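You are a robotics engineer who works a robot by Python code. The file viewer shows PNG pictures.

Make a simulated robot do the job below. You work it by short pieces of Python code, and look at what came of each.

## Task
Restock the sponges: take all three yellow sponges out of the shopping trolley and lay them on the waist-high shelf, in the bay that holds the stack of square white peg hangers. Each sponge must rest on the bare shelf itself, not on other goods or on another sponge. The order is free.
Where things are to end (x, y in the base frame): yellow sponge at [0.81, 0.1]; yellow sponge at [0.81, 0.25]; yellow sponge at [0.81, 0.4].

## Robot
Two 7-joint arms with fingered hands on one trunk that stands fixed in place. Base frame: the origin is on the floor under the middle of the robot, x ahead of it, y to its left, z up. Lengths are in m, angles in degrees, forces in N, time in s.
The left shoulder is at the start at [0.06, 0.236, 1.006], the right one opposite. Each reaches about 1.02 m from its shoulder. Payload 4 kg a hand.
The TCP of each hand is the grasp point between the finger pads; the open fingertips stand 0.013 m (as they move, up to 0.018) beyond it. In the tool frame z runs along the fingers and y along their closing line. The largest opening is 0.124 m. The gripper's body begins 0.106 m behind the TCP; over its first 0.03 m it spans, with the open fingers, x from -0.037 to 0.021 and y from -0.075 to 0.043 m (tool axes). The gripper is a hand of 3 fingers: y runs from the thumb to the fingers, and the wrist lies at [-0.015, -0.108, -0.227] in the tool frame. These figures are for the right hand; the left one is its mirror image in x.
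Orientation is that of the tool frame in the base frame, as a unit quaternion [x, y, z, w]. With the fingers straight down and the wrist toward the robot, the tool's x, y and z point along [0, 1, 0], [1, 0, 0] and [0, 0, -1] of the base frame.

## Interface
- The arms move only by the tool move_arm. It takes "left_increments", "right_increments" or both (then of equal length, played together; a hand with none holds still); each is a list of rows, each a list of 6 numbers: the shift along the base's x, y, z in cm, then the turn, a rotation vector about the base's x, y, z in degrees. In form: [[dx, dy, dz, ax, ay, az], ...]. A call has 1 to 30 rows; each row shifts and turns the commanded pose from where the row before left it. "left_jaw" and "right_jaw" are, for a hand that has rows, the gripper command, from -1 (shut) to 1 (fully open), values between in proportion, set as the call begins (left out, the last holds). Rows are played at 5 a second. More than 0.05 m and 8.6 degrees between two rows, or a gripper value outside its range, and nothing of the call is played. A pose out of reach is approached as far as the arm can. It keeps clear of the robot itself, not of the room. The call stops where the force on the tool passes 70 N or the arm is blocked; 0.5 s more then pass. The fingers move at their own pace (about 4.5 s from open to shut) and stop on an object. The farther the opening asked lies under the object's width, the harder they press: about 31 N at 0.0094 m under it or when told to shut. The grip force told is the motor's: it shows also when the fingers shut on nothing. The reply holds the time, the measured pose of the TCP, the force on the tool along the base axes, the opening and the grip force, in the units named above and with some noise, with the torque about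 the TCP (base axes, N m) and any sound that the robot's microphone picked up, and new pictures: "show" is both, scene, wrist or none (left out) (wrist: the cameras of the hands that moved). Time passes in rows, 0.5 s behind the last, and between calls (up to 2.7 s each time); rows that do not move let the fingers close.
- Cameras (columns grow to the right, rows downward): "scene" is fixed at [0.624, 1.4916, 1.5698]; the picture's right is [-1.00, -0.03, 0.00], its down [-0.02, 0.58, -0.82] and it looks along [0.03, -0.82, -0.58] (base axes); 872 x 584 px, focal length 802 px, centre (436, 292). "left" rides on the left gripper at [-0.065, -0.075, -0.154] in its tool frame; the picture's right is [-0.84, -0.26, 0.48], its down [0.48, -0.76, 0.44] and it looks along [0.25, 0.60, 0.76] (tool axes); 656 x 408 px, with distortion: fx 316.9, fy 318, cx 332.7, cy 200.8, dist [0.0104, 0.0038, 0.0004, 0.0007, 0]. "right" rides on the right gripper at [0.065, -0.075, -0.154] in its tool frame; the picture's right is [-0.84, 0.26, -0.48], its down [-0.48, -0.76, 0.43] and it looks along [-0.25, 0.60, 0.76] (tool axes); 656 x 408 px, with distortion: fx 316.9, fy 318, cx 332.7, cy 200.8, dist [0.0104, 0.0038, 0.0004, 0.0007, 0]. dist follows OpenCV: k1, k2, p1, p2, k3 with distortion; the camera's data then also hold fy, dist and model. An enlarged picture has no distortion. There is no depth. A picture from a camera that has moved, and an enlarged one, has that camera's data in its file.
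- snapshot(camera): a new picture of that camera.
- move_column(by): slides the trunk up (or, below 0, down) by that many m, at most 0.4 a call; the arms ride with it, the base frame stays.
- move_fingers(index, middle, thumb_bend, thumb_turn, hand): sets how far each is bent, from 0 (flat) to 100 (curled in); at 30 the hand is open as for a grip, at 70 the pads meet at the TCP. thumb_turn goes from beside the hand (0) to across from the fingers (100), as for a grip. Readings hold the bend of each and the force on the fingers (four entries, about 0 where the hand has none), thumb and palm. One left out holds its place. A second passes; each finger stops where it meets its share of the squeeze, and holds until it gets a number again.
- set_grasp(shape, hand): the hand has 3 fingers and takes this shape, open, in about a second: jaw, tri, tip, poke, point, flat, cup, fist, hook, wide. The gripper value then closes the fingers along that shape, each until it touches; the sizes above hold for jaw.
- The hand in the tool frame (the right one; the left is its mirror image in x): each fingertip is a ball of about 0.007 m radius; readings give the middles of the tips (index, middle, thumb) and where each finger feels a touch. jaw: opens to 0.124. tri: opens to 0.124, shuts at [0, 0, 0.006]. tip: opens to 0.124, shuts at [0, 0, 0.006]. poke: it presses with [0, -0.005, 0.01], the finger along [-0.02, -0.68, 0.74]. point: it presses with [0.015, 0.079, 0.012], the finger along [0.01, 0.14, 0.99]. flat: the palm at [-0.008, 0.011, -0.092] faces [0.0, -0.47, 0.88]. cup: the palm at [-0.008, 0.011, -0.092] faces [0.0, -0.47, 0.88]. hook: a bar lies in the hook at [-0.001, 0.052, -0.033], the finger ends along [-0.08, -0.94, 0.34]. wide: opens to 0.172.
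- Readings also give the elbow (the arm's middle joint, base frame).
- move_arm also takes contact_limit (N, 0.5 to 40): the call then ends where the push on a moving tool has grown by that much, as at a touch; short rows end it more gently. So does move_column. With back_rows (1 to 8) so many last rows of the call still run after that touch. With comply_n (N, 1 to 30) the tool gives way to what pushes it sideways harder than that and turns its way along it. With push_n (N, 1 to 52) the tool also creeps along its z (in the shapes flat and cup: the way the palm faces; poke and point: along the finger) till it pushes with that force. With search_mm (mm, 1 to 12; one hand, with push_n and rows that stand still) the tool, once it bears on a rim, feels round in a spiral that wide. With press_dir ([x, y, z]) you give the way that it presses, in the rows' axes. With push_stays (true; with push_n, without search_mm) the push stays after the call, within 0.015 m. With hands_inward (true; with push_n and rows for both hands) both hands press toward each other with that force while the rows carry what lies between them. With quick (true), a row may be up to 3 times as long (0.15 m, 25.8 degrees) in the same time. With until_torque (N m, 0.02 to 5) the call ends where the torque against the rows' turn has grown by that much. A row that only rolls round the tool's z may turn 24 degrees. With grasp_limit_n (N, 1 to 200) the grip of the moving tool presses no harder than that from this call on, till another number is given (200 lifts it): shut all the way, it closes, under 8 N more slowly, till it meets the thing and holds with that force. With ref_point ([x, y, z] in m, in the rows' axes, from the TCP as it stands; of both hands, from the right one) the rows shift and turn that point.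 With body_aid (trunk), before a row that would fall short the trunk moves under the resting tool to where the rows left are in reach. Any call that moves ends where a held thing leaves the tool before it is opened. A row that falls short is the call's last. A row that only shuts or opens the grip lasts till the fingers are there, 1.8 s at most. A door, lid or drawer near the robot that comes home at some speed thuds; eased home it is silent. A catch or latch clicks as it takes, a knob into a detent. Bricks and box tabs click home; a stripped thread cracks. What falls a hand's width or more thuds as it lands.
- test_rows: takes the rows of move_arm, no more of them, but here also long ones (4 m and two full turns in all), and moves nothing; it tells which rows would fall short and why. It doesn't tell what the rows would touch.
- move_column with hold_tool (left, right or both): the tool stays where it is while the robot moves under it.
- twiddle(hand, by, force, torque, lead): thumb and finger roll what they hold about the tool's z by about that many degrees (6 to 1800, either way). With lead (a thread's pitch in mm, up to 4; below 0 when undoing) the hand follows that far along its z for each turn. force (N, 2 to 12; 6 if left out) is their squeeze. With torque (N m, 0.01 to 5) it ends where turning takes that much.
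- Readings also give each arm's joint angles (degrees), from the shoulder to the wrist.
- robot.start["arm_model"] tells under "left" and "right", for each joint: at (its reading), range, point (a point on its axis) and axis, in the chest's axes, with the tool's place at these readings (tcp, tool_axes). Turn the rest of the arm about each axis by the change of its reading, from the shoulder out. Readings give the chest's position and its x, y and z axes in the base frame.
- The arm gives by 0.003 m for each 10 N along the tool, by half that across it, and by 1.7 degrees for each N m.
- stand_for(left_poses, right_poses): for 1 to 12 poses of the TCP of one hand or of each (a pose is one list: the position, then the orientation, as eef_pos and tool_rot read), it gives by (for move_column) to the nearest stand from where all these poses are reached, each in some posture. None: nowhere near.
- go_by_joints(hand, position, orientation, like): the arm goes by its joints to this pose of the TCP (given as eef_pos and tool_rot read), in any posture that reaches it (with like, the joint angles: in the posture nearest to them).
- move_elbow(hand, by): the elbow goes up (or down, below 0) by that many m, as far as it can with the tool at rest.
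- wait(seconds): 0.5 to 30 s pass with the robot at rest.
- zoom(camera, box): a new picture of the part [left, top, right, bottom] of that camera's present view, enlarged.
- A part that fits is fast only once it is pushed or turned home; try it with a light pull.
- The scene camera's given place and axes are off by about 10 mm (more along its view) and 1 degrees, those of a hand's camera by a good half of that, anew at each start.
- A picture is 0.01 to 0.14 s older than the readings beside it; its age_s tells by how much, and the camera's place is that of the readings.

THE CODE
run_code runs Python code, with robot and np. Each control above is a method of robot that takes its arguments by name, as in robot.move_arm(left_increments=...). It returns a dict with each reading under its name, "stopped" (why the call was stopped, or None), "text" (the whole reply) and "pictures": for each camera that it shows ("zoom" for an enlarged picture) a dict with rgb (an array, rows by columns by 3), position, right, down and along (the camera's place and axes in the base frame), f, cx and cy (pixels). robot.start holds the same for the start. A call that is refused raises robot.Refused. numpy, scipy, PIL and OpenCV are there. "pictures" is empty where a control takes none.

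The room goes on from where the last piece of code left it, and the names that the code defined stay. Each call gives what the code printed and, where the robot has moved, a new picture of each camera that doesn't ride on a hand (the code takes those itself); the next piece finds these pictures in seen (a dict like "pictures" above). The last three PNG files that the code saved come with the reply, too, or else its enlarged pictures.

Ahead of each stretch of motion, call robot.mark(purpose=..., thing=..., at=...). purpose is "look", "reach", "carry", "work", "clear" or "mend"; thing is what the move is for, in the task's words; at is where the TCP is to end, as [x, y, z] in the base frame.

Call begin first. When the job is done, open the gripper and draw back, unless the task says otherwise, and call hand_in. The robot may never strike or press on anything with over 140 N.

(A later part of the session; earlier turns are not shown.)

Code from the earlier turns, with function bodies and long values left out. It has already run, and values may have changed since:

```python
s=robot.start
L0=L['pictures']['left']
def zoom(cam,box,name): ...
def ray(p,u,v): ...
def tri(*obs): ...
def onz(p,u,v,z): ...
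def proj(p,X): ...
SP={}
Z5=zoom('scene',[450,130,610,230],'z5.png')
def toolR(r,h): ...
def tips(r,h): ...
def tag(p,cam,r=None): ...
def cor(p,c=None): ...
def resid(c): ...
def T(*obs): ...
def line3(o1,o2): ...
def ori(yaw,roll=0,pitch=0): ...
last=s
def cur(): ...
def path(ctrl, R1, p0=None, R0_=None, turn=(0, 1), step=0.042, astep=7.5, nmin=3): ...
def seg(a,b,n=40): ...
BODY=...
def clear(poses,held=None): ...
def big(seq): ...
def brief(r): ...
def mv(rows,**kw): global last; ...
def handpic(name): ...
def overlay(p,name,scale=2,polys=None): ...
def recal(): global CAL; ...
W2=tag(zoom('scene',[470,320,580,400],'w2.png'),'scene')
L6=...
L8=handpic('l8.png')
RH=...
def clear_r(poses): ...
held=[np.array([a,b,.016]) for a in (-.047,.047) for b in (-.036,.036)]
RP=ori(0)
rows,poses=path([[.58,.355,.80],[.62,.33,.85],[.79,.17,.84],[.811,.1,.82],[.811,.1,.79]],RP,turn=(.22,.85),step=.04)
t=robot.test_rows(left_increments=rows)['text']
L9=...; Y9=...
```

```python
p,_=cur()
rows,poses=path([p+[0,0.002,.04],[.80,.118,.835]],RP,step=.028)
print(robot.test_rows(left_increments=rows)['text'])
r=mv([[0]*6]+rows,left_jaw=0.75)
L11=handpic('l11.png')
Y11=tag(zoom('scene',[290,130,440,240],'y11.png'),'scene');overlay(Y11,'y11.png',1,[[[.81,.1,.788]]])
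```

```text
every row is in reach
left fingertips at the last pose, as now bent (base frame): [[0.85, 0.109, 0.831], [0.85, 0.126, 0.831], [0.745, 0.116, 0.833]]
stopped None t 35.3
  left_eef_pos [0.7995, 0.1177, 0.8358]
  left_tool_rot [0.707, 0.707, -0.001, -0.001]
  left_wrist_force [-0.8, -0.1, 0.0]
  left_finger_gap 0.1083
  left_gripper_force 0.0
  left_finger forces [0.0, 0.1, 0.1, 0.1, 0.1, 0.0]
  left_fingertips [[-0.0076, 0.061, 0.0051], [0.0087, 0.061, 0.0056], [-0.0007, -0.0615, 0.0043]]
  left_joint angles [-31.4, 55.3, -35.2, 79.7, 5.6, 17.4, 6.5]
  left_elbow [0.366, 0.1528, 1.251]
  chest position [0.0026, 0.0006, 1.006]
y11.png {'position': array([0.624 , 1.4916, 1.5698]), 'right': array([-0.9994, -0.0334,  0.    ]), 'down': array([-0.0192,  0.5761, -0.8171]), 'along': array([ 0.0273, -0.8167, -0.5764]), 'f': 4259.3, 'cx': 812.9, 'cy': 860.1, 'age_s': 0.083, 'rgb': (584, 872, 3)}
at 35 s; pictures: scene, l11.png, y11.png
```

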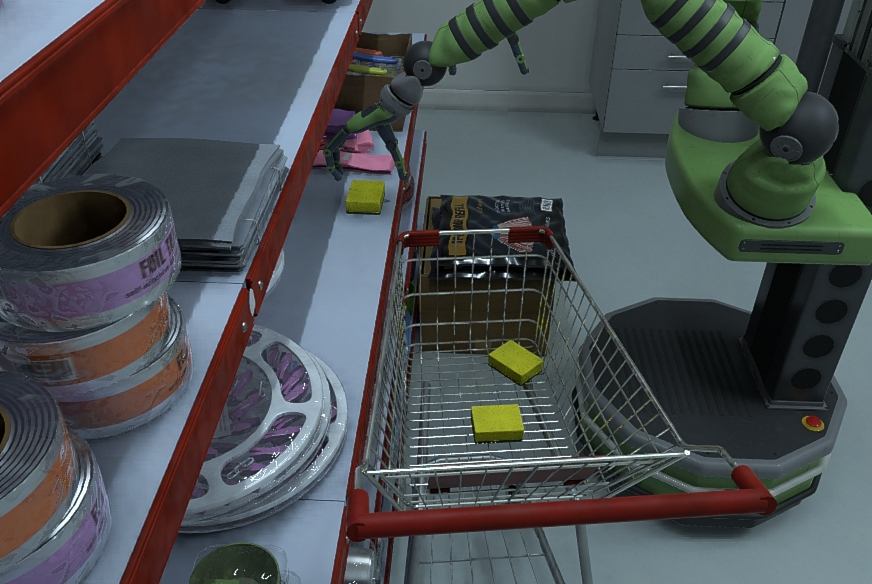

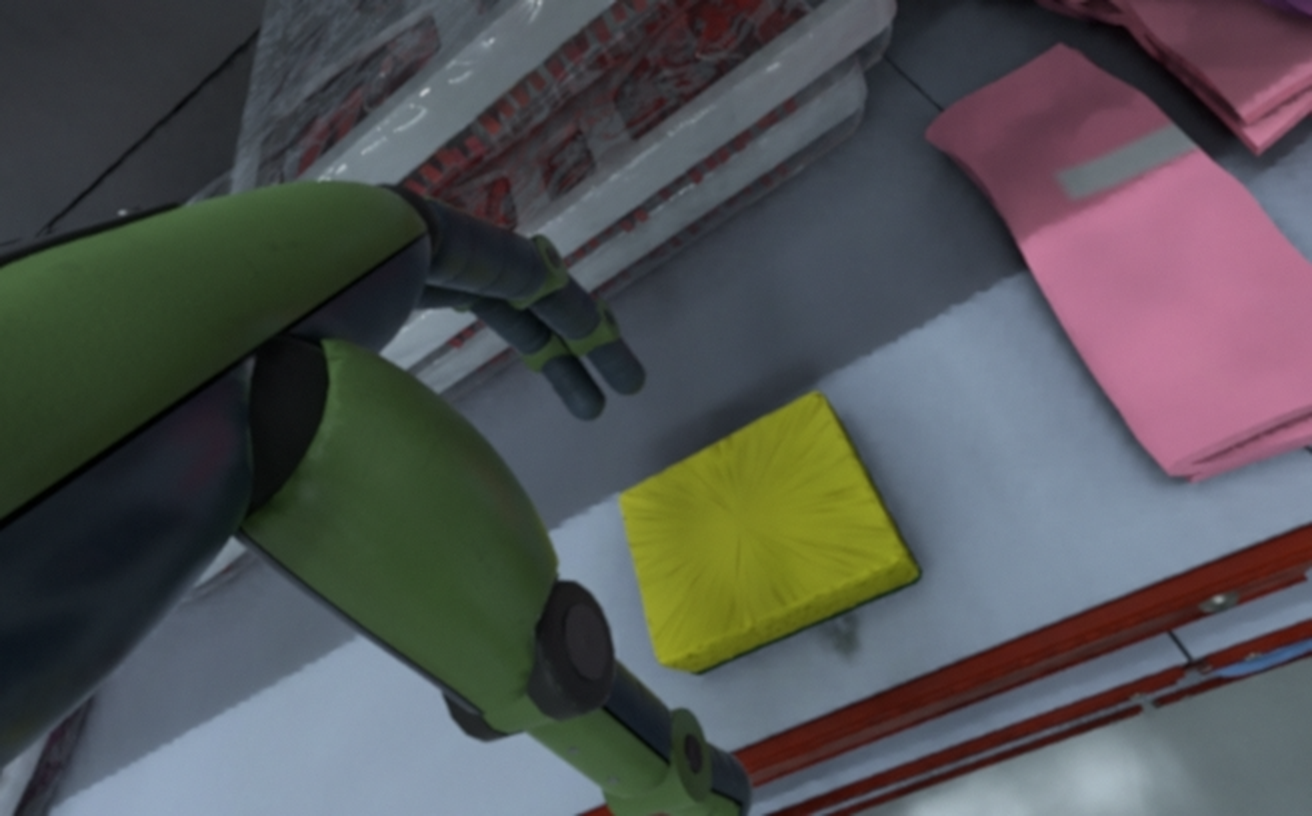

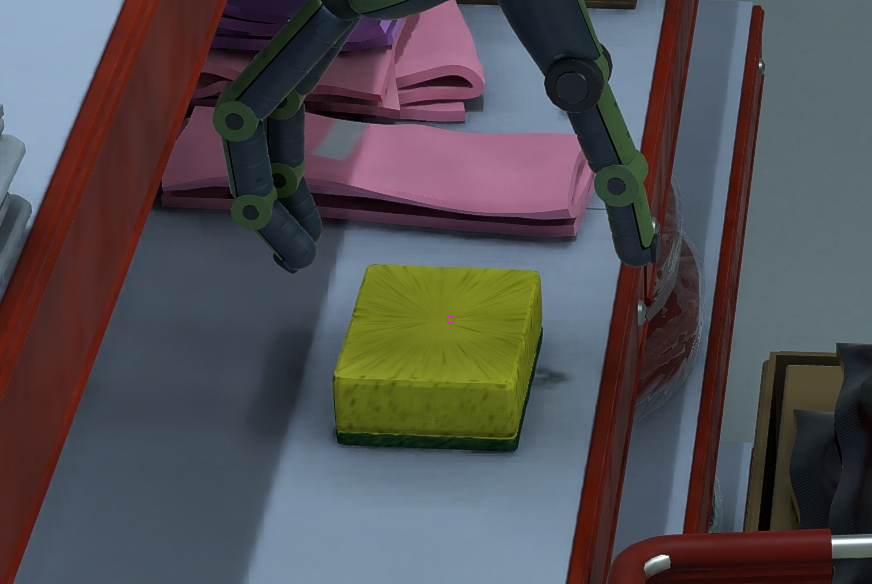

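```python
print('rear wall foot',onz(cor(L0),735/2,590/2,.51),onz(cor(L0),850/2,815/2,.51))
print('C corner',onz(cor(L6),1017/2,767/2,.519),SP['C'][1])
RC=ori(-82.8);gC=np.array([.5424,.4522,.504])
r1_,p1=path([[.70,.25,.86],[.55,.44,.86],[gC[0],gC[1],.70],gC+[0,0,.03]],RC,turn=(.05,.75),step=.042)
rows=r1_+[[0,0,-1.,0,0,0],[0,0,-.9,0,0,0],[0,0,-.7,0,0,0],[0,0,-.4,0,0,0]]
c=clear(p1+[(gC,RC)]);print(len(rows),c,clear_r(p1))
t=robot.test_rows(left_increments=rows)['text'];print(t)
if t.startswith('every row') and min(min(v) for v in c.values())>.025:
    robot.mark(purpose='reach',thing='yellow sponge',at=gC.tolist())
    r=mv(rows,left_jaw=0.55)
    L12=handpic('l12.png');overlay(L12,'l12.png')
    Y12=tag(zoom('scene',[440,370,560,460],'y12.png'),'scene')
```

```text
rear wall foot [0.6724 0.6409 0.51  ] [0.4569 0.61   0.51  ]
C corner [0.5025 0.4147 0.519 ] [0.5024 0.4155 0.5196]
24 {'wrist': (0.13, 0.09), 'flange': (0.126, 0.055), 'cam': (0.066, 0.09), 'palm': (0.115, 0.057), 'knuckle': (0.111, 0.072), 'pip': (0.111, 0.125), 'tip': (0.079, 0.188), 'thumb': (0.074, 0.216)} {'wrist': 0.07, 'flange': 0.094, 'cam': 0.057, 'palm': 0.147, 'knuckle': 0.19, 'pip': 0.237, 'tip': 0.261, 'thumb': 0.21}
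every row is in reach
left fingertips at the last pose, as now bent (base frame): [[0.542, 0.39, 0.499], [0.559, 0.392, 0.499], [0.534, 0.513, 0.5]]
stopped None t 40.9
  left_eef_pos [0.5403, 0.4528, 0.5056]
  left_tool_rot [0.998, 0.064, 0.0, 0.001]
  left_wrist_force [0.7, 0.0, -0.2]
  left_finger_gap 0.0961
  left_gripper_force 0.2
  left_finger forces [0.1, 0.0, 0.0, 0.1, 0.1, 0.1]
  left_fingertips [[-0.0081, 0.0558, 0.0054], [0.009, 0.0543, 0.0051], [0.0009, -0.0561, 0.0041]]
  left_joint angles [50.9, 66.3, 17.8, 79.7, -1.3, 43.2, -125.0]
  left_elbow [0.3073, 0.5484, 1.0232]
  chest position [0.0033, 0.0012, 1.0057]
y12.png {'position': array([0.624 , 1.4916, 1.5698]), 'right': array([-0.9994, -0.0334,  0.    ]), 'down': array([-0.0192,  0.5761, -0.8171]), 'along': array([ 0.0273, -0.8167, -0.5764]), 'f': 5205.8, 'cx': 20.7, 'cy': -506.1, 'age_s': 0.093, 'rgb': (584, 872, 3)}
at 41 s; pictures: scene, l12.png, y12.png
```

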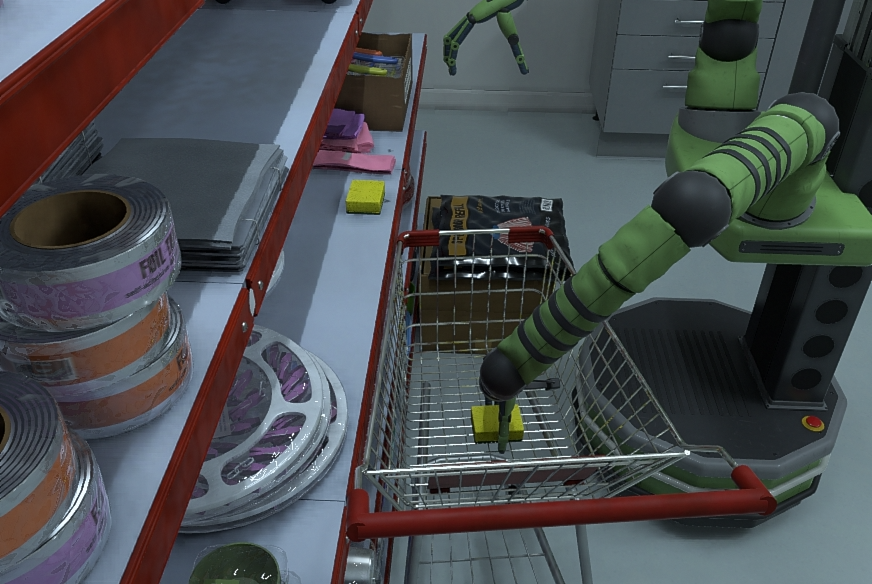

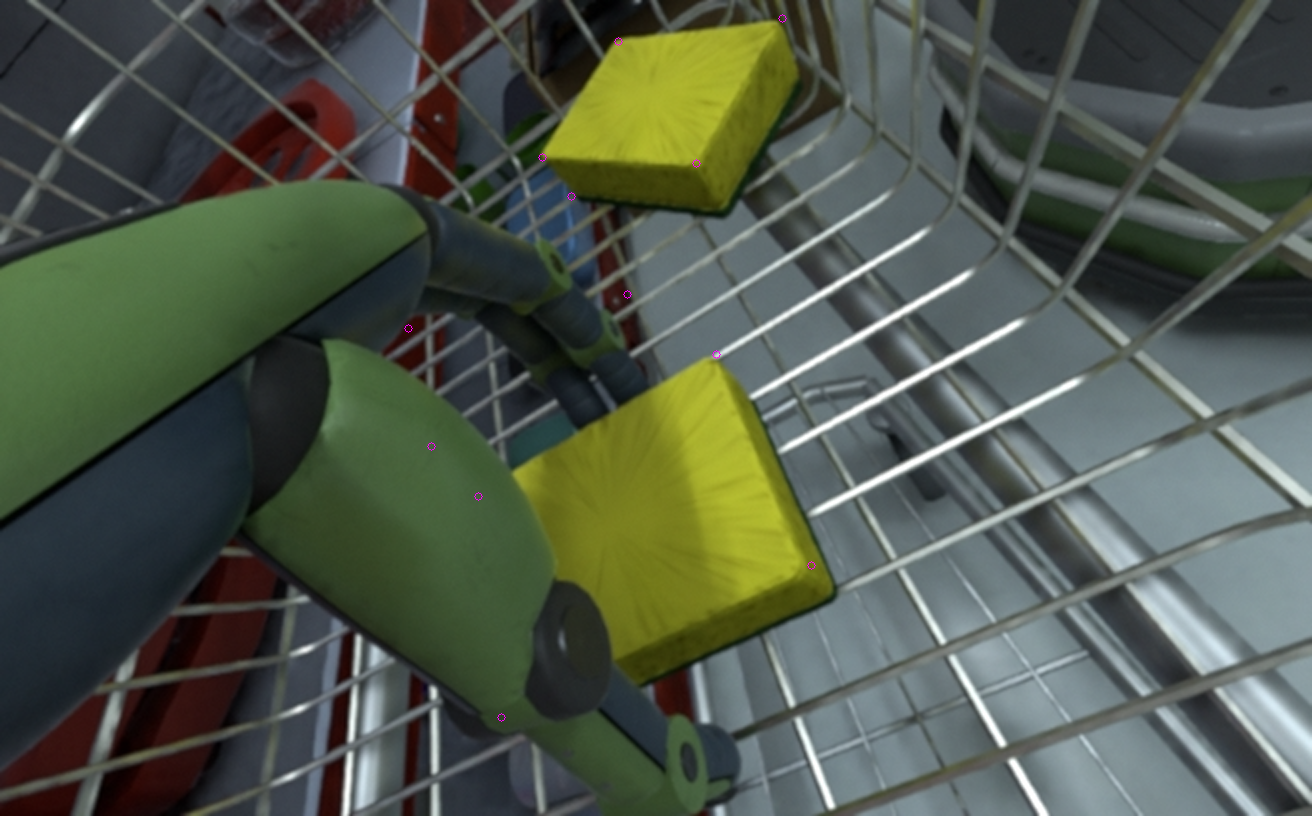

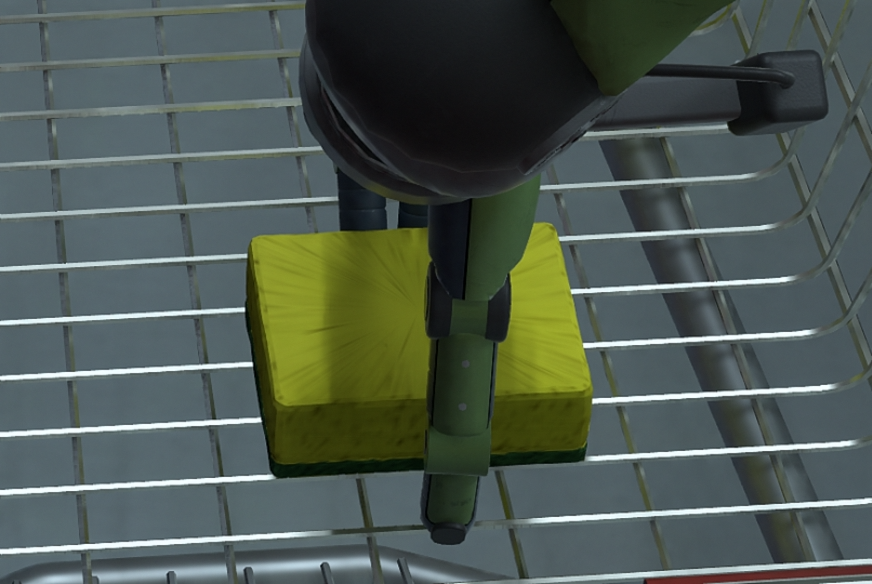

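```python
r=mv([[.1,.1,-.22,0,0,0],[0]*6],left_jaw=-0.19)
if r['stopped'] is None and r['left_finger_gap']<.06:
    robot.mark(purpose='carry',thing='yellow sponge',at=[.805,.25,.775])
    p,_=cur()
    rows,poses=path([p+[0.004,-.004,.10]],RC,step=.028)
    r=mv(rows)
L13=handpic('l13.png')
Y13=tag(zoom('scene',[440,330,560,420],'y13.png'),'scene')
```

```text
stopped None t 42.1
  left_eef_pos [0.5418, 0.4516, 0.5032]
  left_tool_rot [0.998, 0.063, 0.0, 0.002]
  left_wrist_force [0.3, -1.8, 0.7]
  left_finger_gap 0.0631
  left_gripper_force 5.2
  left_finger forces [0.6, 1.2, 0.1, 0.1, 0.1, 0.0]
  left_fingertips [[-0.0076, 0.0362, 0.0049], [0.0083, 0.0374, 0.005], [-0.0001, -0.0433, 0.0065]]
  left_joint angles [50.8, 66.7, 17.8, 79.3, -1.3, 43.3, -125.0]
  left_elbow [0.3081, 0.5497, 1.0243]
  chest position [0.0032, 0.0011, 1.0057]
  >> left_touch: [[-0.0126, 0.0359, 0.0131], [0.005, 0.0358, 0.0134], -]
y13.png {'position': array([0.624 , 1.4916, 1.5698]), 'right': array([-0.9994, -0.0334,  0.    ]), 'down': array([-0.0192,  0.5761, -0.8171]), 'along': array([ 0.0273, -0.8167, -0.5764]), 'f': 5205.8, 'cx': 20.7, 'cy': -246.6, 'age_s': 0.048, 'rgb': (584, 872, 3)}
at 42 s; pictures: scene, l13.png, y13.png
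```

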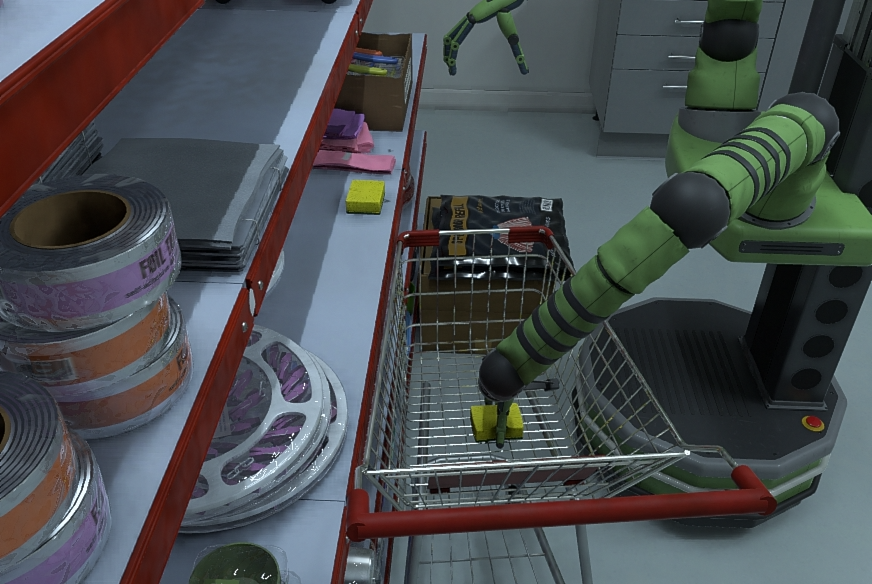

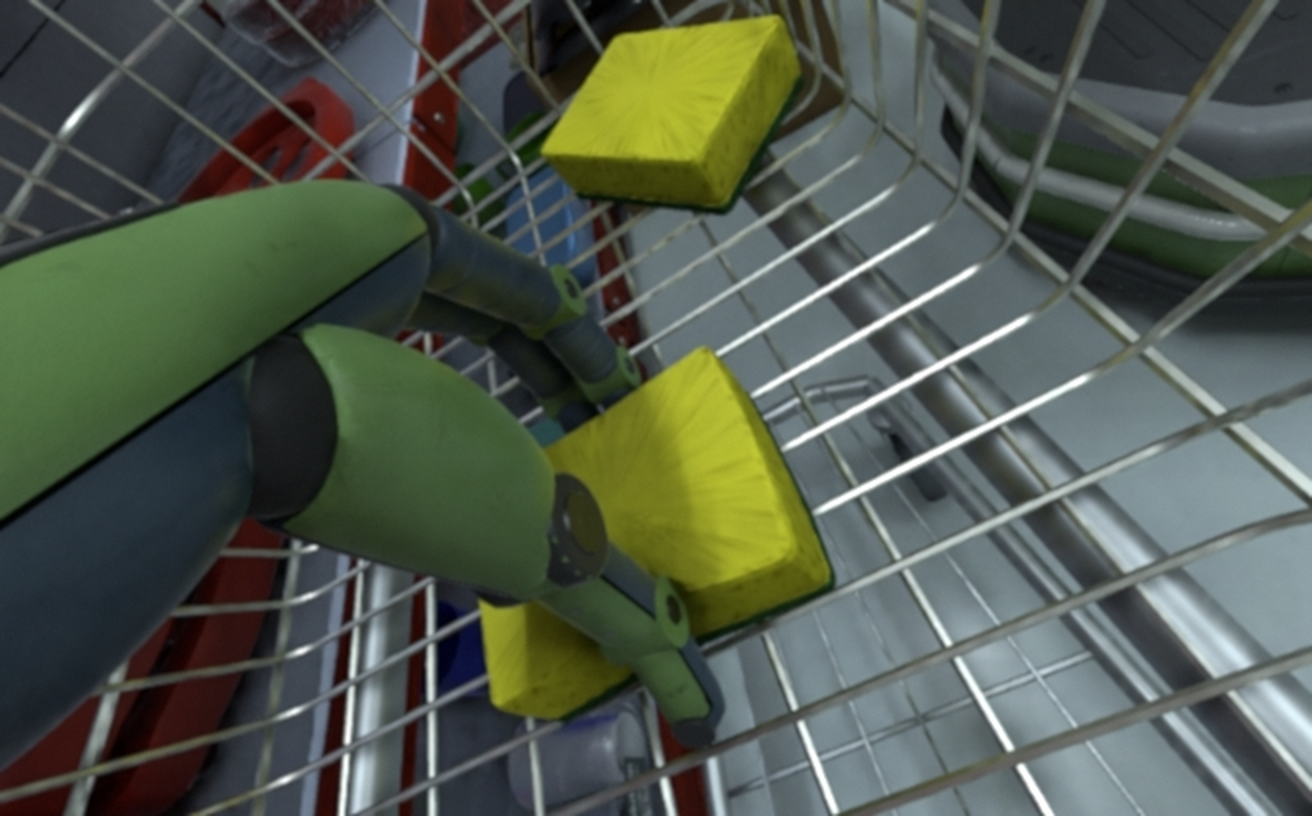

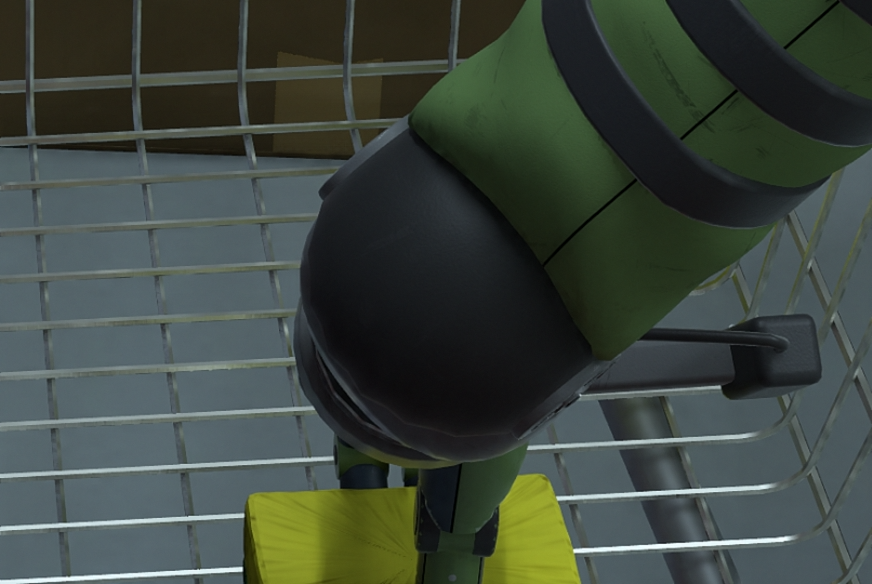

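```python
robot.mark(purpose='carry',thing='yellow sponge',at=[.805,.25,.775])
p,_=cur()
rows,poses=path([p+[0.004,-.004,.10]],RC,step=.028)
r=mv([[0]*6]*2+rows)
L13=handpic('l13.png')
Y13=tag(zoom('scene',[440,330,560,420],'y13.png'),'scene')
```

```text
stopped None t 44.5
  left_eef_pos [0.5468, 0.447, 0.602]
  left_tool_rot [0.998, 0.063, 0.0, 0.001]
  left_wrist_force [0.1, 0.4, 0.8]
  left_finger_gap 0.0507
  left_gripper_force 2.5
  left_finger forces [0.0, 0.1, 0.1, 0.0, 0.0, 0.0]
  left_fingertips [[-0.0068, 0.0282, 0.0048], [0.009, 0.029, 0.0048], [0.0008, -0.0357, 0.0069]]
  left_joint angles [49.8, 54.8, 19.8, 88.0, -0.1, 45.5, -120.6]
  left_elbow [0.2936, 0.5426, 1.1049]
  chest position [0.0033, 0.0011, 1.0057]
y13.png {'position': array([0.624 , 1.4916, 1.5698]), 'right': array([-0.9994, -0.0334,  0.    ]), 'down': array([-0.0192,  0.5761, -0.8171]), 'along': array([ 0.0273, -0.8167, -0.5764]), 'f': 5205.8, 'cx': 20.7, 'cy': -246.6, 'age_s': 0.109, 'rgb': (584, 872, 3)}
at 45 s; pictures: scene, l13.png, y13.png
```

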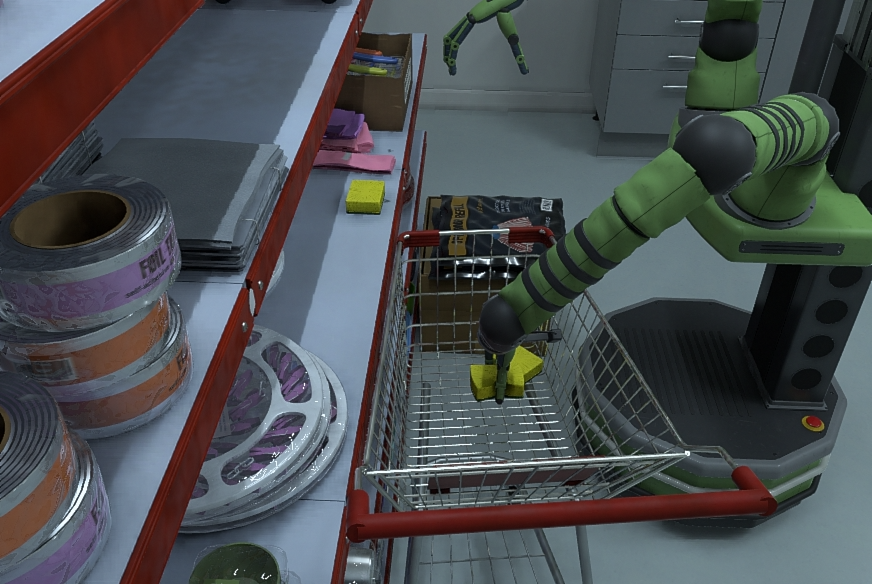

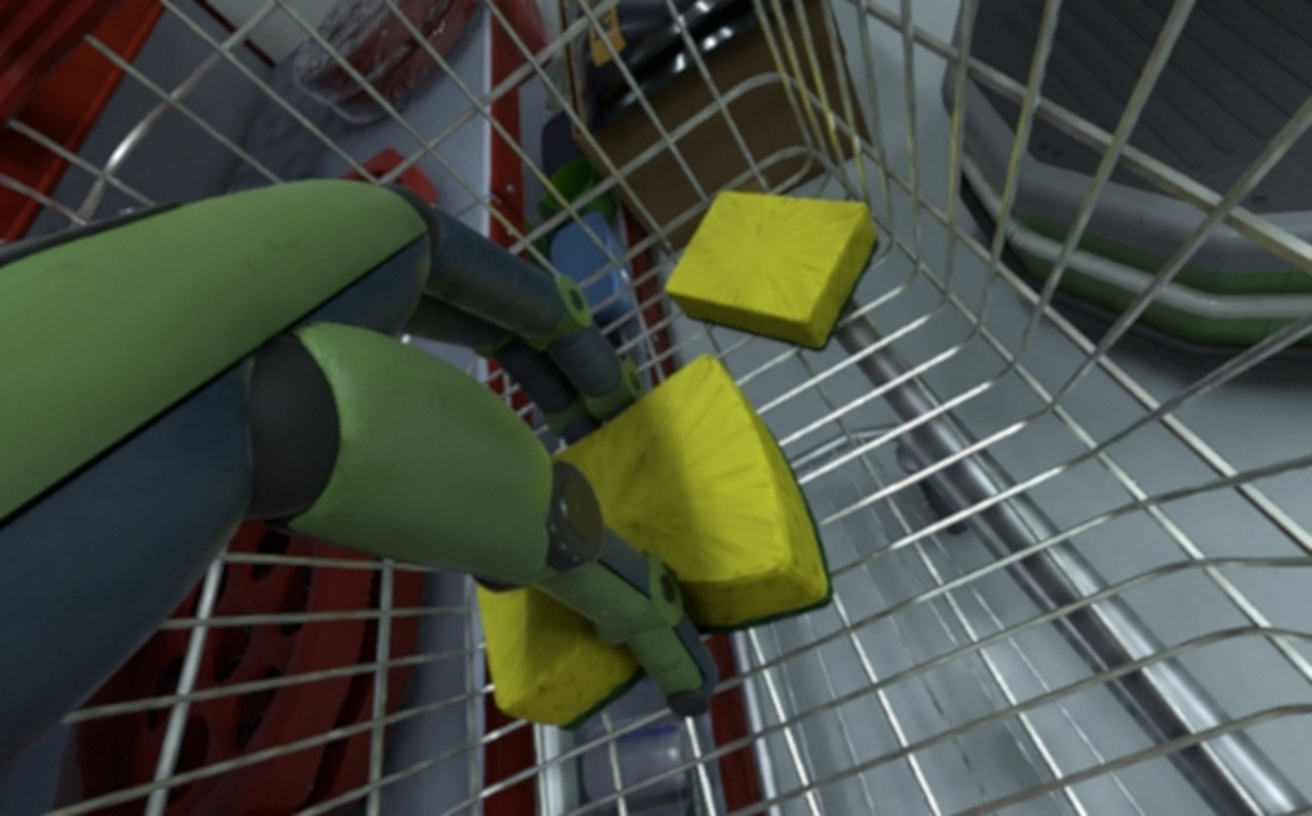

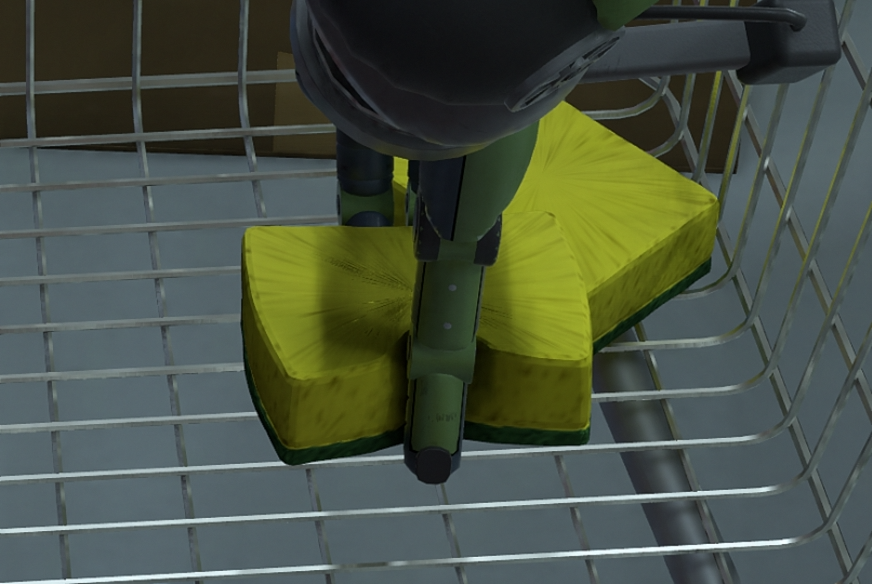

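```python
r1_,poses=path([[.55,.445,.80],[.60,.41,.85],[.78,.27,.845],[.808,.25,.82],[.808,.25,.79]],RP,turn=(.2,.85),step=.04)
rows=r1_+[[0,0,-.7,0,0,0],[0,0,-.5,0,0,0],[0,0,-.3,0,0,0]]
c=clear(poses,held);print(len(rows),c,clear_r(poses))
t=robot.test_rows(left_increments=rows)['text'];print(t)
if t.startswith('every row') and min(min(v) for v in c.values())>.025:
    r=mv(rows)
    L14=handpic('l14.png')
    Y14=tag(zoom('scene',[280,170,430,280],'y14.png'),'scene');overlay(Y14,'y14.png',1,[[[.81,.25,.788]]])
```

```text
22 {'wrist': (0.152, 0.083), 'flange': (0.135, 0.059), 'cam': (0.079, 0.095), 'palm': (0.127, 0.063), 'knuckle': (0.122, 0.074), 'pip': (0.116, 0.128), 'tip': (0.071, 0.191), 'thumb': (0.026, 0.22), 'sp0': (0.045, 0.233), 'sp1': (0.071, 0.216), 'sp2': (0.043, 0.233), 'sp3': (0.072, 0.216)} {'wrist': 0.203, 'flange': 0.221, 'cam': 0.168, 'palm': 0.254, 'knuckle': 0.283, 'pip': 0.319, 'tip': 0.342, 'thumb': 0.305}
every row is in reach
left fingertips at the last pose, as now bent (base frame): [[0.836, 0.243, 0.77], [0.837, 0.26, 0.77], [0.772, 0.252, 0.768]]
stopped None t 49.5
  left_eef_pos [0.8088, 0.2501, 0.7755]
  left_tool_rot [0.708, 0.707, -0.001, -0.001]
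  left_wrist_force [0.9, 0.5, 0.2]
  left_finger_gap 0.0499
  left_gripper_force 0.2
  left_finger forces [0.0, 0.1, 0.1, 0.0, 0.1, 0.0]
  left_fingertips [[-0.0082, 0.0296, 0.0059], [0.0097, 0.0296, 0.0057], [0.0015, -0.0373, 0.0065]]
  left_joint angles [-13.8, 54.0, -26.9, 79.8, 13.9, 11.6, -14.9]
  left_elbow [0.3967, 0.2472, 1.2227]
  chest position [0.0016, 0.0011, 1.0065]
y14.png {'position': array([0.624 , 1.4916, 1.5698]), 'right': array([-0.9994, -0.0334,  0.    ]), 'down': array([-0.0192,  0.5761, -0.8171]), 'along': array([ 0.0273, -0.8167, -0.5764]), 'f': 4259.3, 'cx': 866.0, 'cy': 647.7, 'age_s': 0.066, 'rgb': (584, 872, 3)}
at 50 s; pictures: scene, l14.png, y14.png
```

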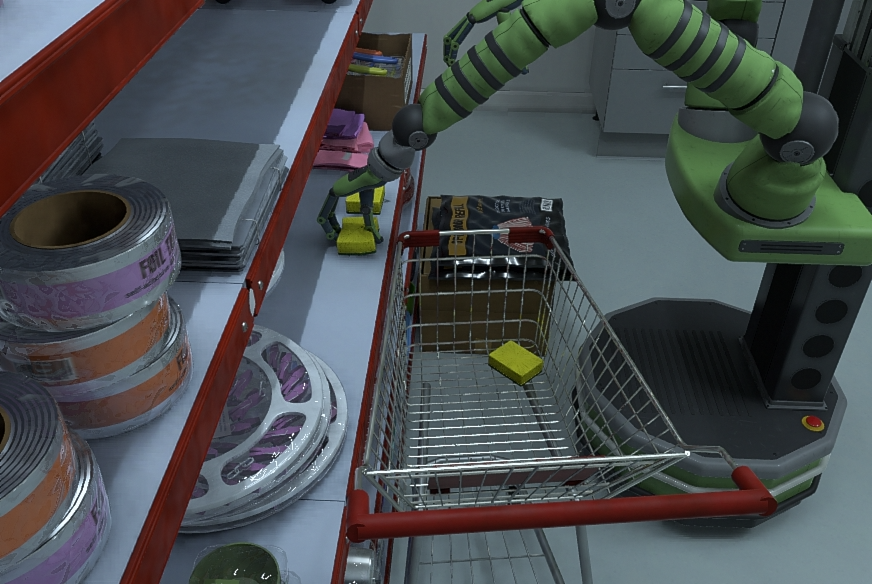

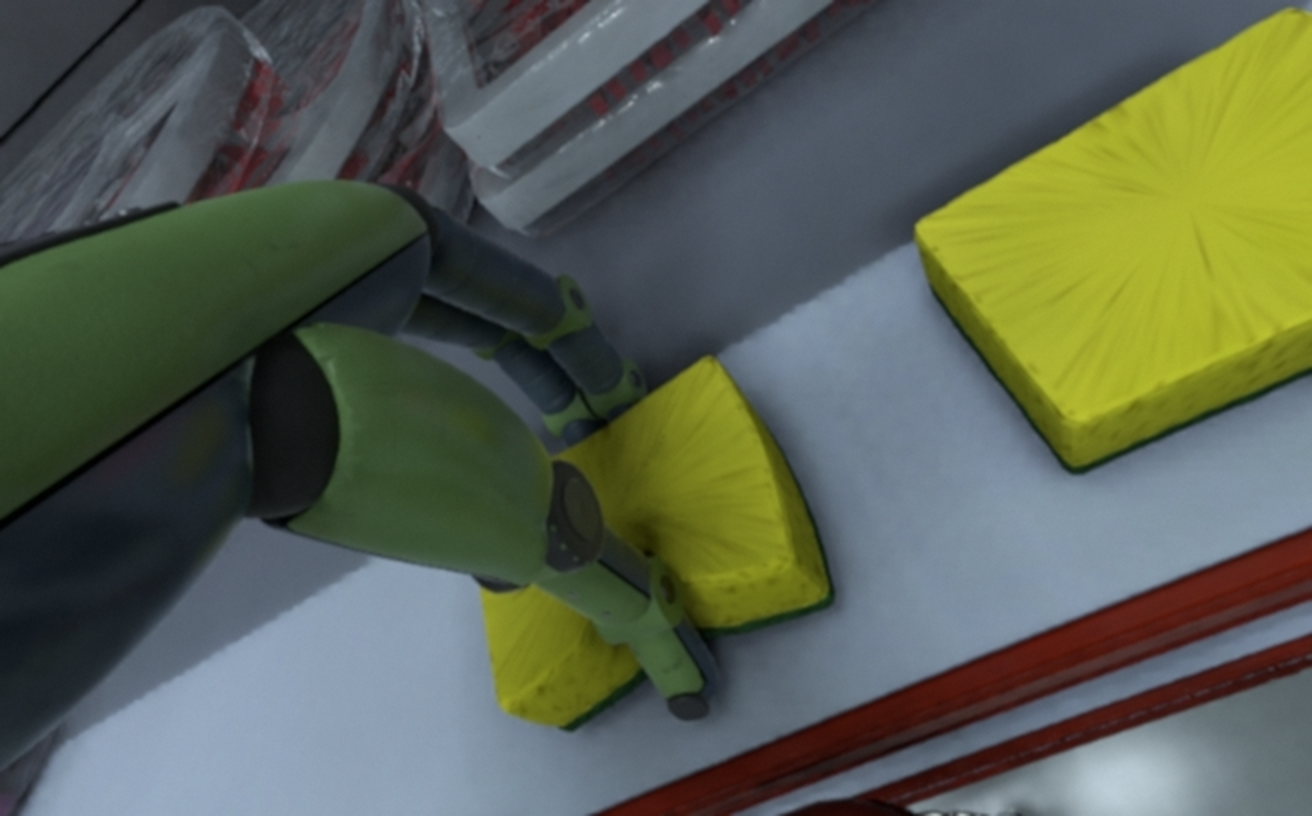

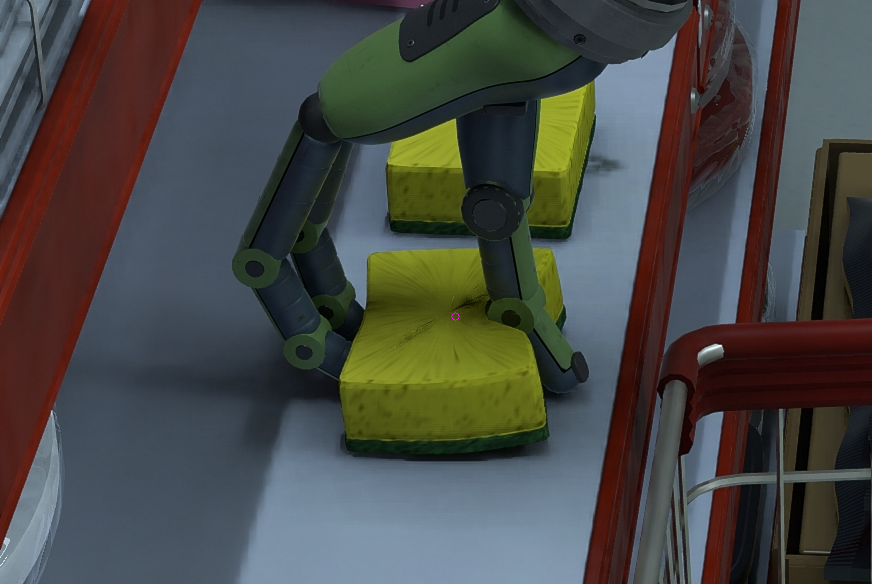

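```python
robot.mark(purpose='clear',thing='yellow sponge',at=[.795,.258,.835])
p,_=cur()
rows,poses=path([p+[0,0.0,.04],[.795,.258,.835]],RP,step=.026)
r=mv([[0]*6]*3+rows,left_jaw=0.70)
L15=handpic('l15.png')
Y15=tag(zoom('scene',[280,170,430,280],'y15.png'),'scene');overlay(Y15,'y15.png',1,[[[.81,.25,.788]]])
W3=tag(zoom('scene',[450,220,630,400],'w3.png'),'scene')
```

```text
stopped None t 52.6
  left_eef_pos [0.7956, 0.2593, 0.8347]
  left_tool_rot [0.708, 0.707, 0.0, 0.0]
  left_wrist_force [-0.1, 0.7, 0.0]
  left_finger_gap 0.1046
  left_gripper_force 0.0
  left_finger forces [0.0, 0.0, 0.0, 0.0, 0.0, 0.0]
  left_fingertips [[-0.0081, 0.0579, 0.0054], [0.009, 0.0594, 0.0054], [0.0004, -0.0613, 0.0033]]
  left_joint angles [-17.0, 47.7, -29.6, 82.7, 12.6, 15.6, -14.2]
  left_elbow [0.369, 0.2478, 1.2603]
  chest position [0.0015, 0.0011, 1.0065]
y15.png {'position': array([0.624 , 1.4916, 1.5698]), 'right': array([-0.9994, -0.0334,  0.    ]), 'down': array([-0.0192,  0.5761, -0.8171]), 'along': array([ 0.0273, -0.8167, -0.5764]), 'f': 4259.3, 'cx': 866.0, 'cy': 647.7, 'age_s': 0.047, 'rgb': (584, 872, 3)}
w3.png {'position': array([0.624 , 1.4916, 1.5698]), 'right': array([-0.9994, -0.0334,  0.    ]), 'down': array([-0.0192,  0.5761, -0.8171]), 'along': array([ 0.0273, -0.8167, -0.5764]), 'f': 2602.9, 'cx': 98.6, 'cy': 233.6, 'age_s': 0.047, 'rgb': (584, 872, 3)}
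at 53 s; pictures: scene, l15.png, y15.png, w3.png
```

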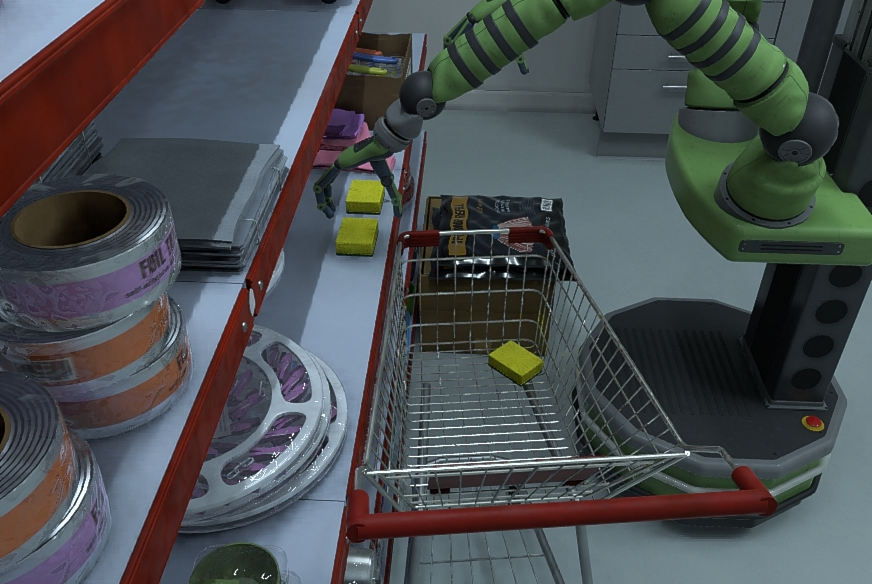

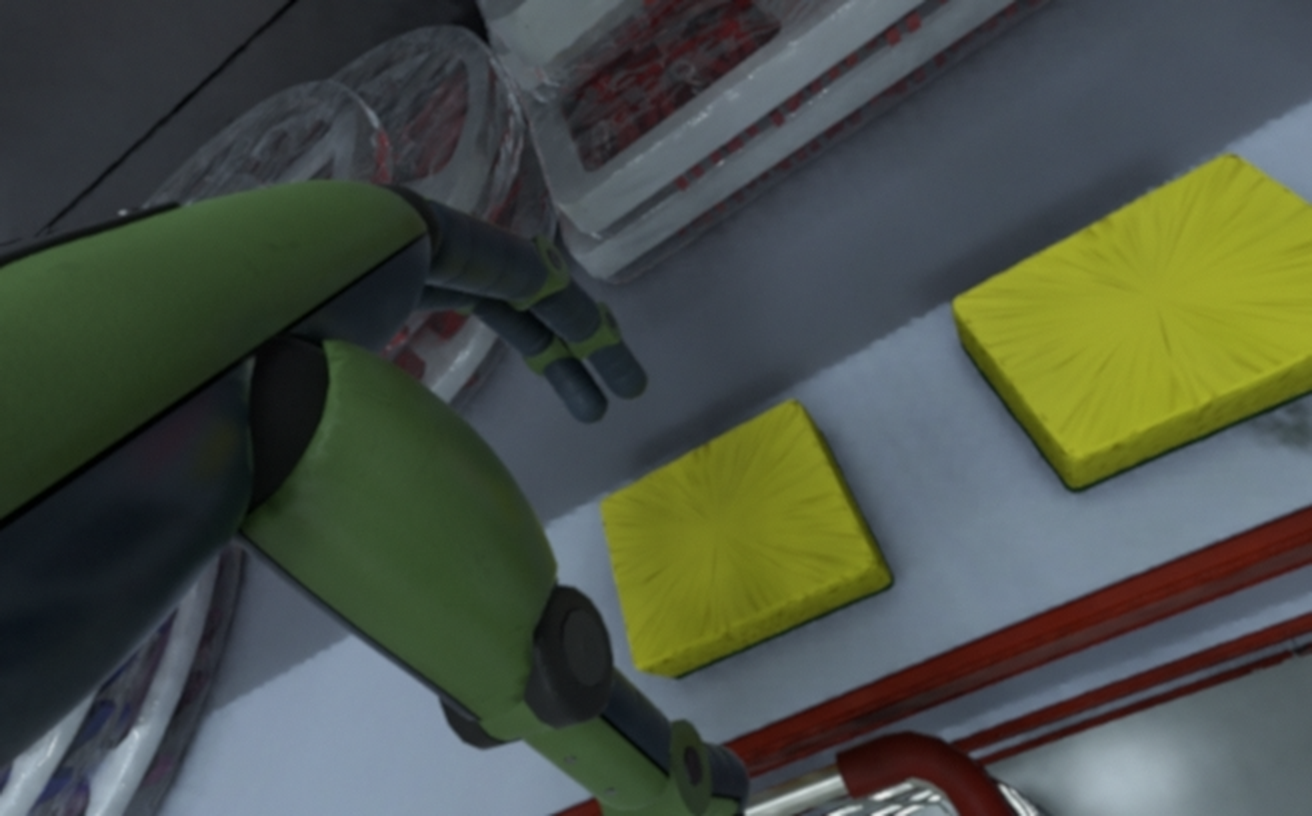

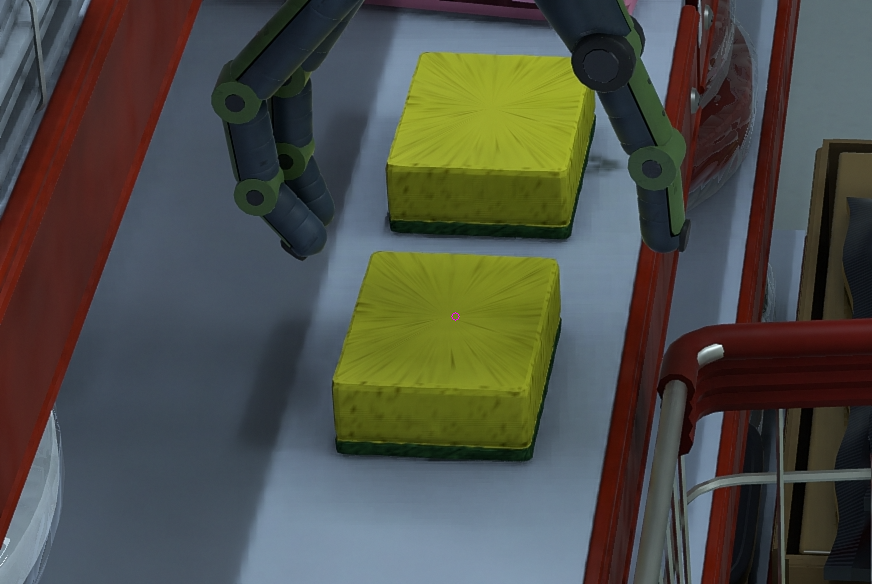

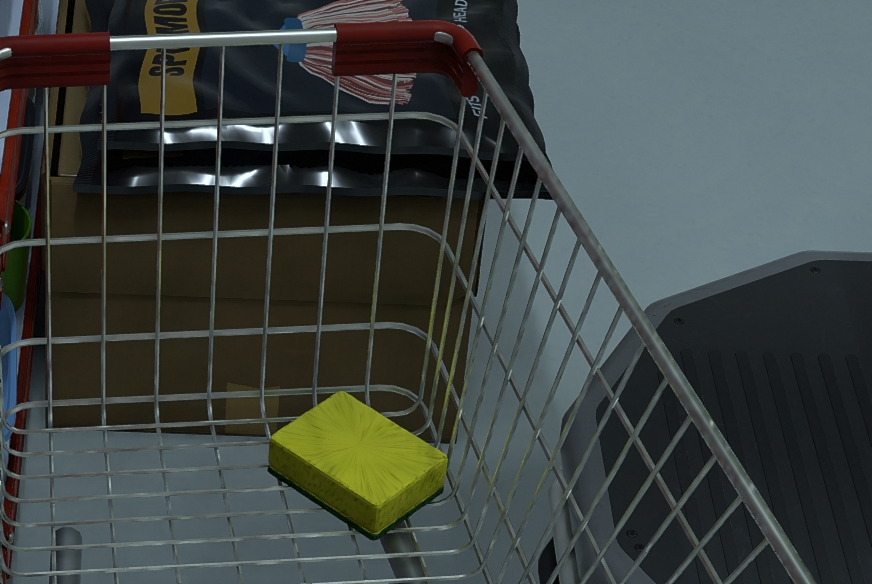

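```python
for n,ob in {'f1 r2':[(W3,372,326),(L6,843/2,103/2),(L8,872/2,167/2)],'f1 r1':[(W3,366,388),(L6,873/2,193/2),(L8,895/2,243/2)],
 'f2 r2':[(W3,320,328),(L6,766/2,153/2),(L8,797/2,210/2)],'s1 r2':[(W3,430,342),(L6,950/2,73/2),(L8,965/2,148/2)],
 's2 r2':[(W3,440,366),(L6,980/2,105/2)],'s3 r2':[(W3,452,392),(L6,1026/2,155/2)],'s4 r2':[(W3,461,418),(L6,1072/2,205/2)]}.items(): print(n,T(*ob))
A=[T((W2,*a),(L6,b[0]/2,b[1]/2),(L8,c[0]/2,c[1]/2)) for a,b,c in zip(((331,146),(571,291),(412,404),(171,251)),((833,228),(1063,280),(962,458),(743,363)),((858,279),(1070,337),(980,492),(781,397)))]
for a in A: print(a)
SP={'A':np.array([a[0] for a in A])};print(SP['A'].mean(0))
# finger joints in the tool frame, from side views
def ontool(p,r,u,v,x):
    o,d=ray(cor(p),u,v);Rm=toolR(r,'left');o=Rm.T@(o-r['left_eef_pos']);d=Rm.T@d
    return o+d*(x-o[0])/d[0]
print('gap .124',[ontool(Z5,s,u,v,x) for u,v,x in ((330,112,.02),(157,284,.022),(152,408,.019),(198,467,.009),(645,243,.01),(690,377,.008),(721,458,0))])
print('gap .105',[ontool(Y15,last,u,v,x) for u,v,x in ((234,102,.022),(254,197,.019),(308,238,.009),(600,63,.01),(651,167,.008),(662,232,0))])
```

```text
f1 r2 (array([0.4928, 0.2058, 0.5553]), [0.0009, 0.0006, 0.0004])
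f1 r1 (array([0.4931, 0.199 , 0.4997]), [0.0018, 0.0019, 0.0006])
f2 r2 (array([0.5255, 0.2078, 0.5526]), [0.0002, 0.0007, 0.0008])
s1 r2 (array([0.4566, 0.2044, 0.544 ]), [0.0023, 0.0018, 0.0014])
s2 r2 (array([0.4393, 0.1514, 0.4806]), [0.0005, 0.0005])
s3 r2 (array([0.4423, 0.2346, 0.5255]), [0.0012, 0.0012])
s4 r2 (array([0.4398, 0.2693, 0.5337]), [0.0012, 0.0012])
(array([0.5115, 0.2315, 0.5234]), [0.0008, 0.001, 0.001])
(array([0.4486, 0.2873, 0.5204]), [0.0015, 0.0011, 0.0013])
(array([0.493 , 0.3364, 0.5212]), [0.0004, 0.0005, 0.0009])
(array([0.5565, 0.2755, 0.5197]), [0.0004, 0.0002, 0.0004])
[0.5024 0.2827 0.5212]
gap .124 [array([ 0.02  ,  0.0413, -0.1026]), array([ 0.022 ,  0.0818, -0.0549]), array([ 0.019 ,  0.0815, -0.0175]), array([0.009 , 0.0685, 0.0055]), array([ 0.01  , -0.0406, -0.0642]), array([ 0.008 , -0.0565, -0.0252]), array([ 0.    , -0.0686,  0.0031])]
gap .105 [array([ 0.022 ,  0.0789, -0.0527]), array([ 0.019 ,  0.0755, -0.0152]), array([0.009 , 0.0603, 0.0061]), array([ 0.01  , -0.0411, -0.0651]), array([ 0.008 , -0.057 , -0.0254]), array([ 0.    , -0.0595,  0.0044])]
at 53 s; pictures: none, as the robot has not moved
```

```python
top=np.array([[.452,.178,.76],[.731,.215,.76],[.735,.80,.76],[.305,.74,.76]]);bot=np.array([[.459,.205,.49],[.72,.235,.49],[.70,.645,.49],[.375,.60,.49]])
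WALL=np.vstack([seg(top[i]*t+bot[i]*(1-t),top[(i+1)%4]*t+bot[(i+1)%4]*(1-t),120) for i in range(4) for t in np.linspace(0,1,55)])
for k in ('pip','tip','thumb'): BODY.pop(k,None)
BODY.update({'pip_i':([-.014,.081,-.055],.011),'pip_m':([.016,.081,-.055],.011),'dip_i':([-.011,.081,-.0175],.010),'dip_m':([.012,.081,-.0175],.010),'tip':([0,.069,.005],.012),'thumb':([0,-.069,.003],.009)})
cA=SP['A'].mean(0);uA=np.array([-.682,-.731,0]);vA=np.array([.731,-.682,0])
RA2=ori(-131,6,-5)
F=cA+.042*uA+.009*vA;F[2]=.509
inA=F-RA2.apply([.001,.069,.005]);print(inA,'thumb',inA+RA2.apply([0,-.069,.003]))
preA=inA+[0,0,.04]-.006*uA
rows,poses=path([[.68,.33,.86],[.575,.365,.82],inA-.035*uA+[0,0,.13],preA],RA2,turn=(.04,.8),step=.04,astep=8.2)
print(len(rows),clear(poses),clear([(preA,RA2),(inA,RA2)]))
print(robot.test_rows(left_increments=rows+[list((inA-preA)*100)+[0,0,0]])['text'])
```

```text
[0.5253 0.2984 0.508 ] thumb [0.57   0.3503 0.4991]
22 {'wrist': (0.043, 0.094), 'flange': (0.068, 0.059), 'cam': (0.123, 0.094), 'palm': (0.07, 0.06), 'knuckle': (0.05, 0.075), 'pip_i': (0.02, 0.13), 'pip_m': (0.022, 0.13), 'dip_i': (0.015, 0.168), 'dip_m': (0.023, 0.168), 'tip': (0.025, 0.19), 'thumb': (0.063, 0.223)} {'wrist': (0.044, 0.289), 'flange': (0.077, 0.352), 'cam': (0.114, 0.413), 'palm': (0.063, 0.428), 'knuckle': (0.043, 0.469), 'pip_i': (0.012, 0.545), 'pip_m': (0.014, 0.534), 'dip_i': (0.008, 0.578), 'dip_m': (0.015, 0.569), 'tip': (0.018, 0.588), 'thumb': (0.123, 0.553)}
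every row is in reach
left fingertips at the last pose, as now bent (base frame): [[0.479, 0.259, 0.508], [0.491, 0.247, 0.507], [0.563, 0.344, 0.498]]
at 53 s; pictures: scene
```

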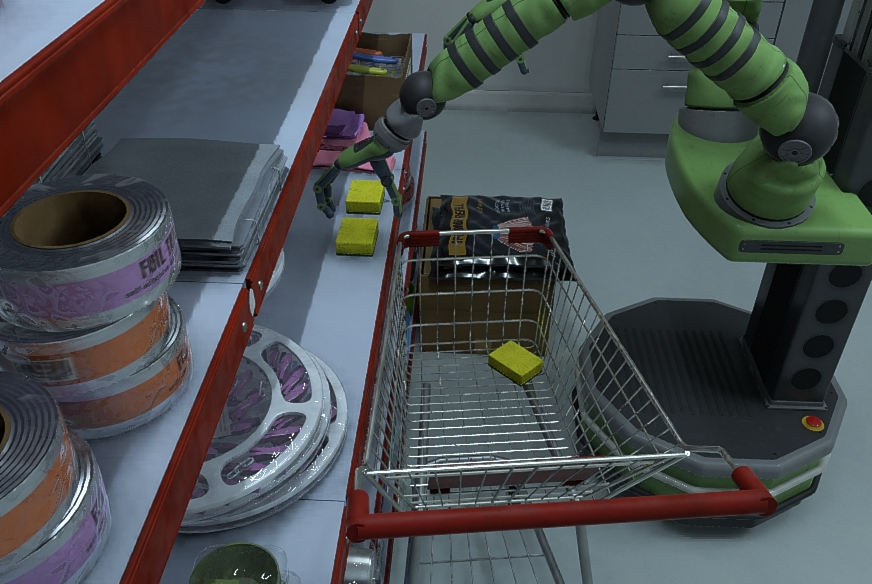

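```python
robot.mark(purpose='reach',thing='yellow sponge',at=inA.tolist())
r=mv(rows,left_jaw=1.0)
L16=handpic('l16.png');overlay(L16,'l16.png')
Y16=tag(zoom('scene',[450,280,610,400],'y16.png'),'scene');overlay(Y16,'y16.png',1,[tips(last,'left')])
print(tips(last,'left'),(tips(last,'left')-cA)@np.array([uA,vA]).T)
```

```text
stopped None t 57.5
  left_eef_pos [0.5286, 0.3004, 0.5477]
  left_tool_rot [0.934, -0.351, -0.062, 0.025]
  left_wrist_force [0.3, 0.1, -0.1]
  left_finger_gap 0.1085
  left_gripper_force 0.1
  left_finger forces [0.1, 0.0, 0.0, 0.0, 0.0, 0.1]
  left_fingertips [[-0.0085, 0.0686, 0.0047], [0.0093, 0.0684, 0.0054], [0.0003, -0.0685, 0.0013]]
  left_joint angles [31.8, 69.9, 18.4, 79.6, -19.6, 66.1, -130.4]
  left_elbow [0.3948, 0.4513, 1.0356]
  chest position [0.0021, 0.0012, 1.0058]
y16.png {'position': array([0.624 , 1.4916, 1.5698]), 'right': array([-0.9994, -0.0334,  0.    ]), 'down': array([-0.0192,  0.5761, -0.8171]), 'along': array([ 0.0273, -0.8167, -0.5764]), 'f': 3904.3, 'cx': -21.5, 'cy': 58.4, 'age_s': 0.046, 'rgb': (584, 872, 3)}
[[0.4769 0.2544 0.5501]
 [0.4902 0.2428 0.5476]
 [0.5734 0.3517 0.5402]] [[ 0.0381  0.0007]
 [ 0.0375  0.0183]
 [-0.0989  0.0048]]
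at 60 s; pictures: scene, l16.png, y16.png
```

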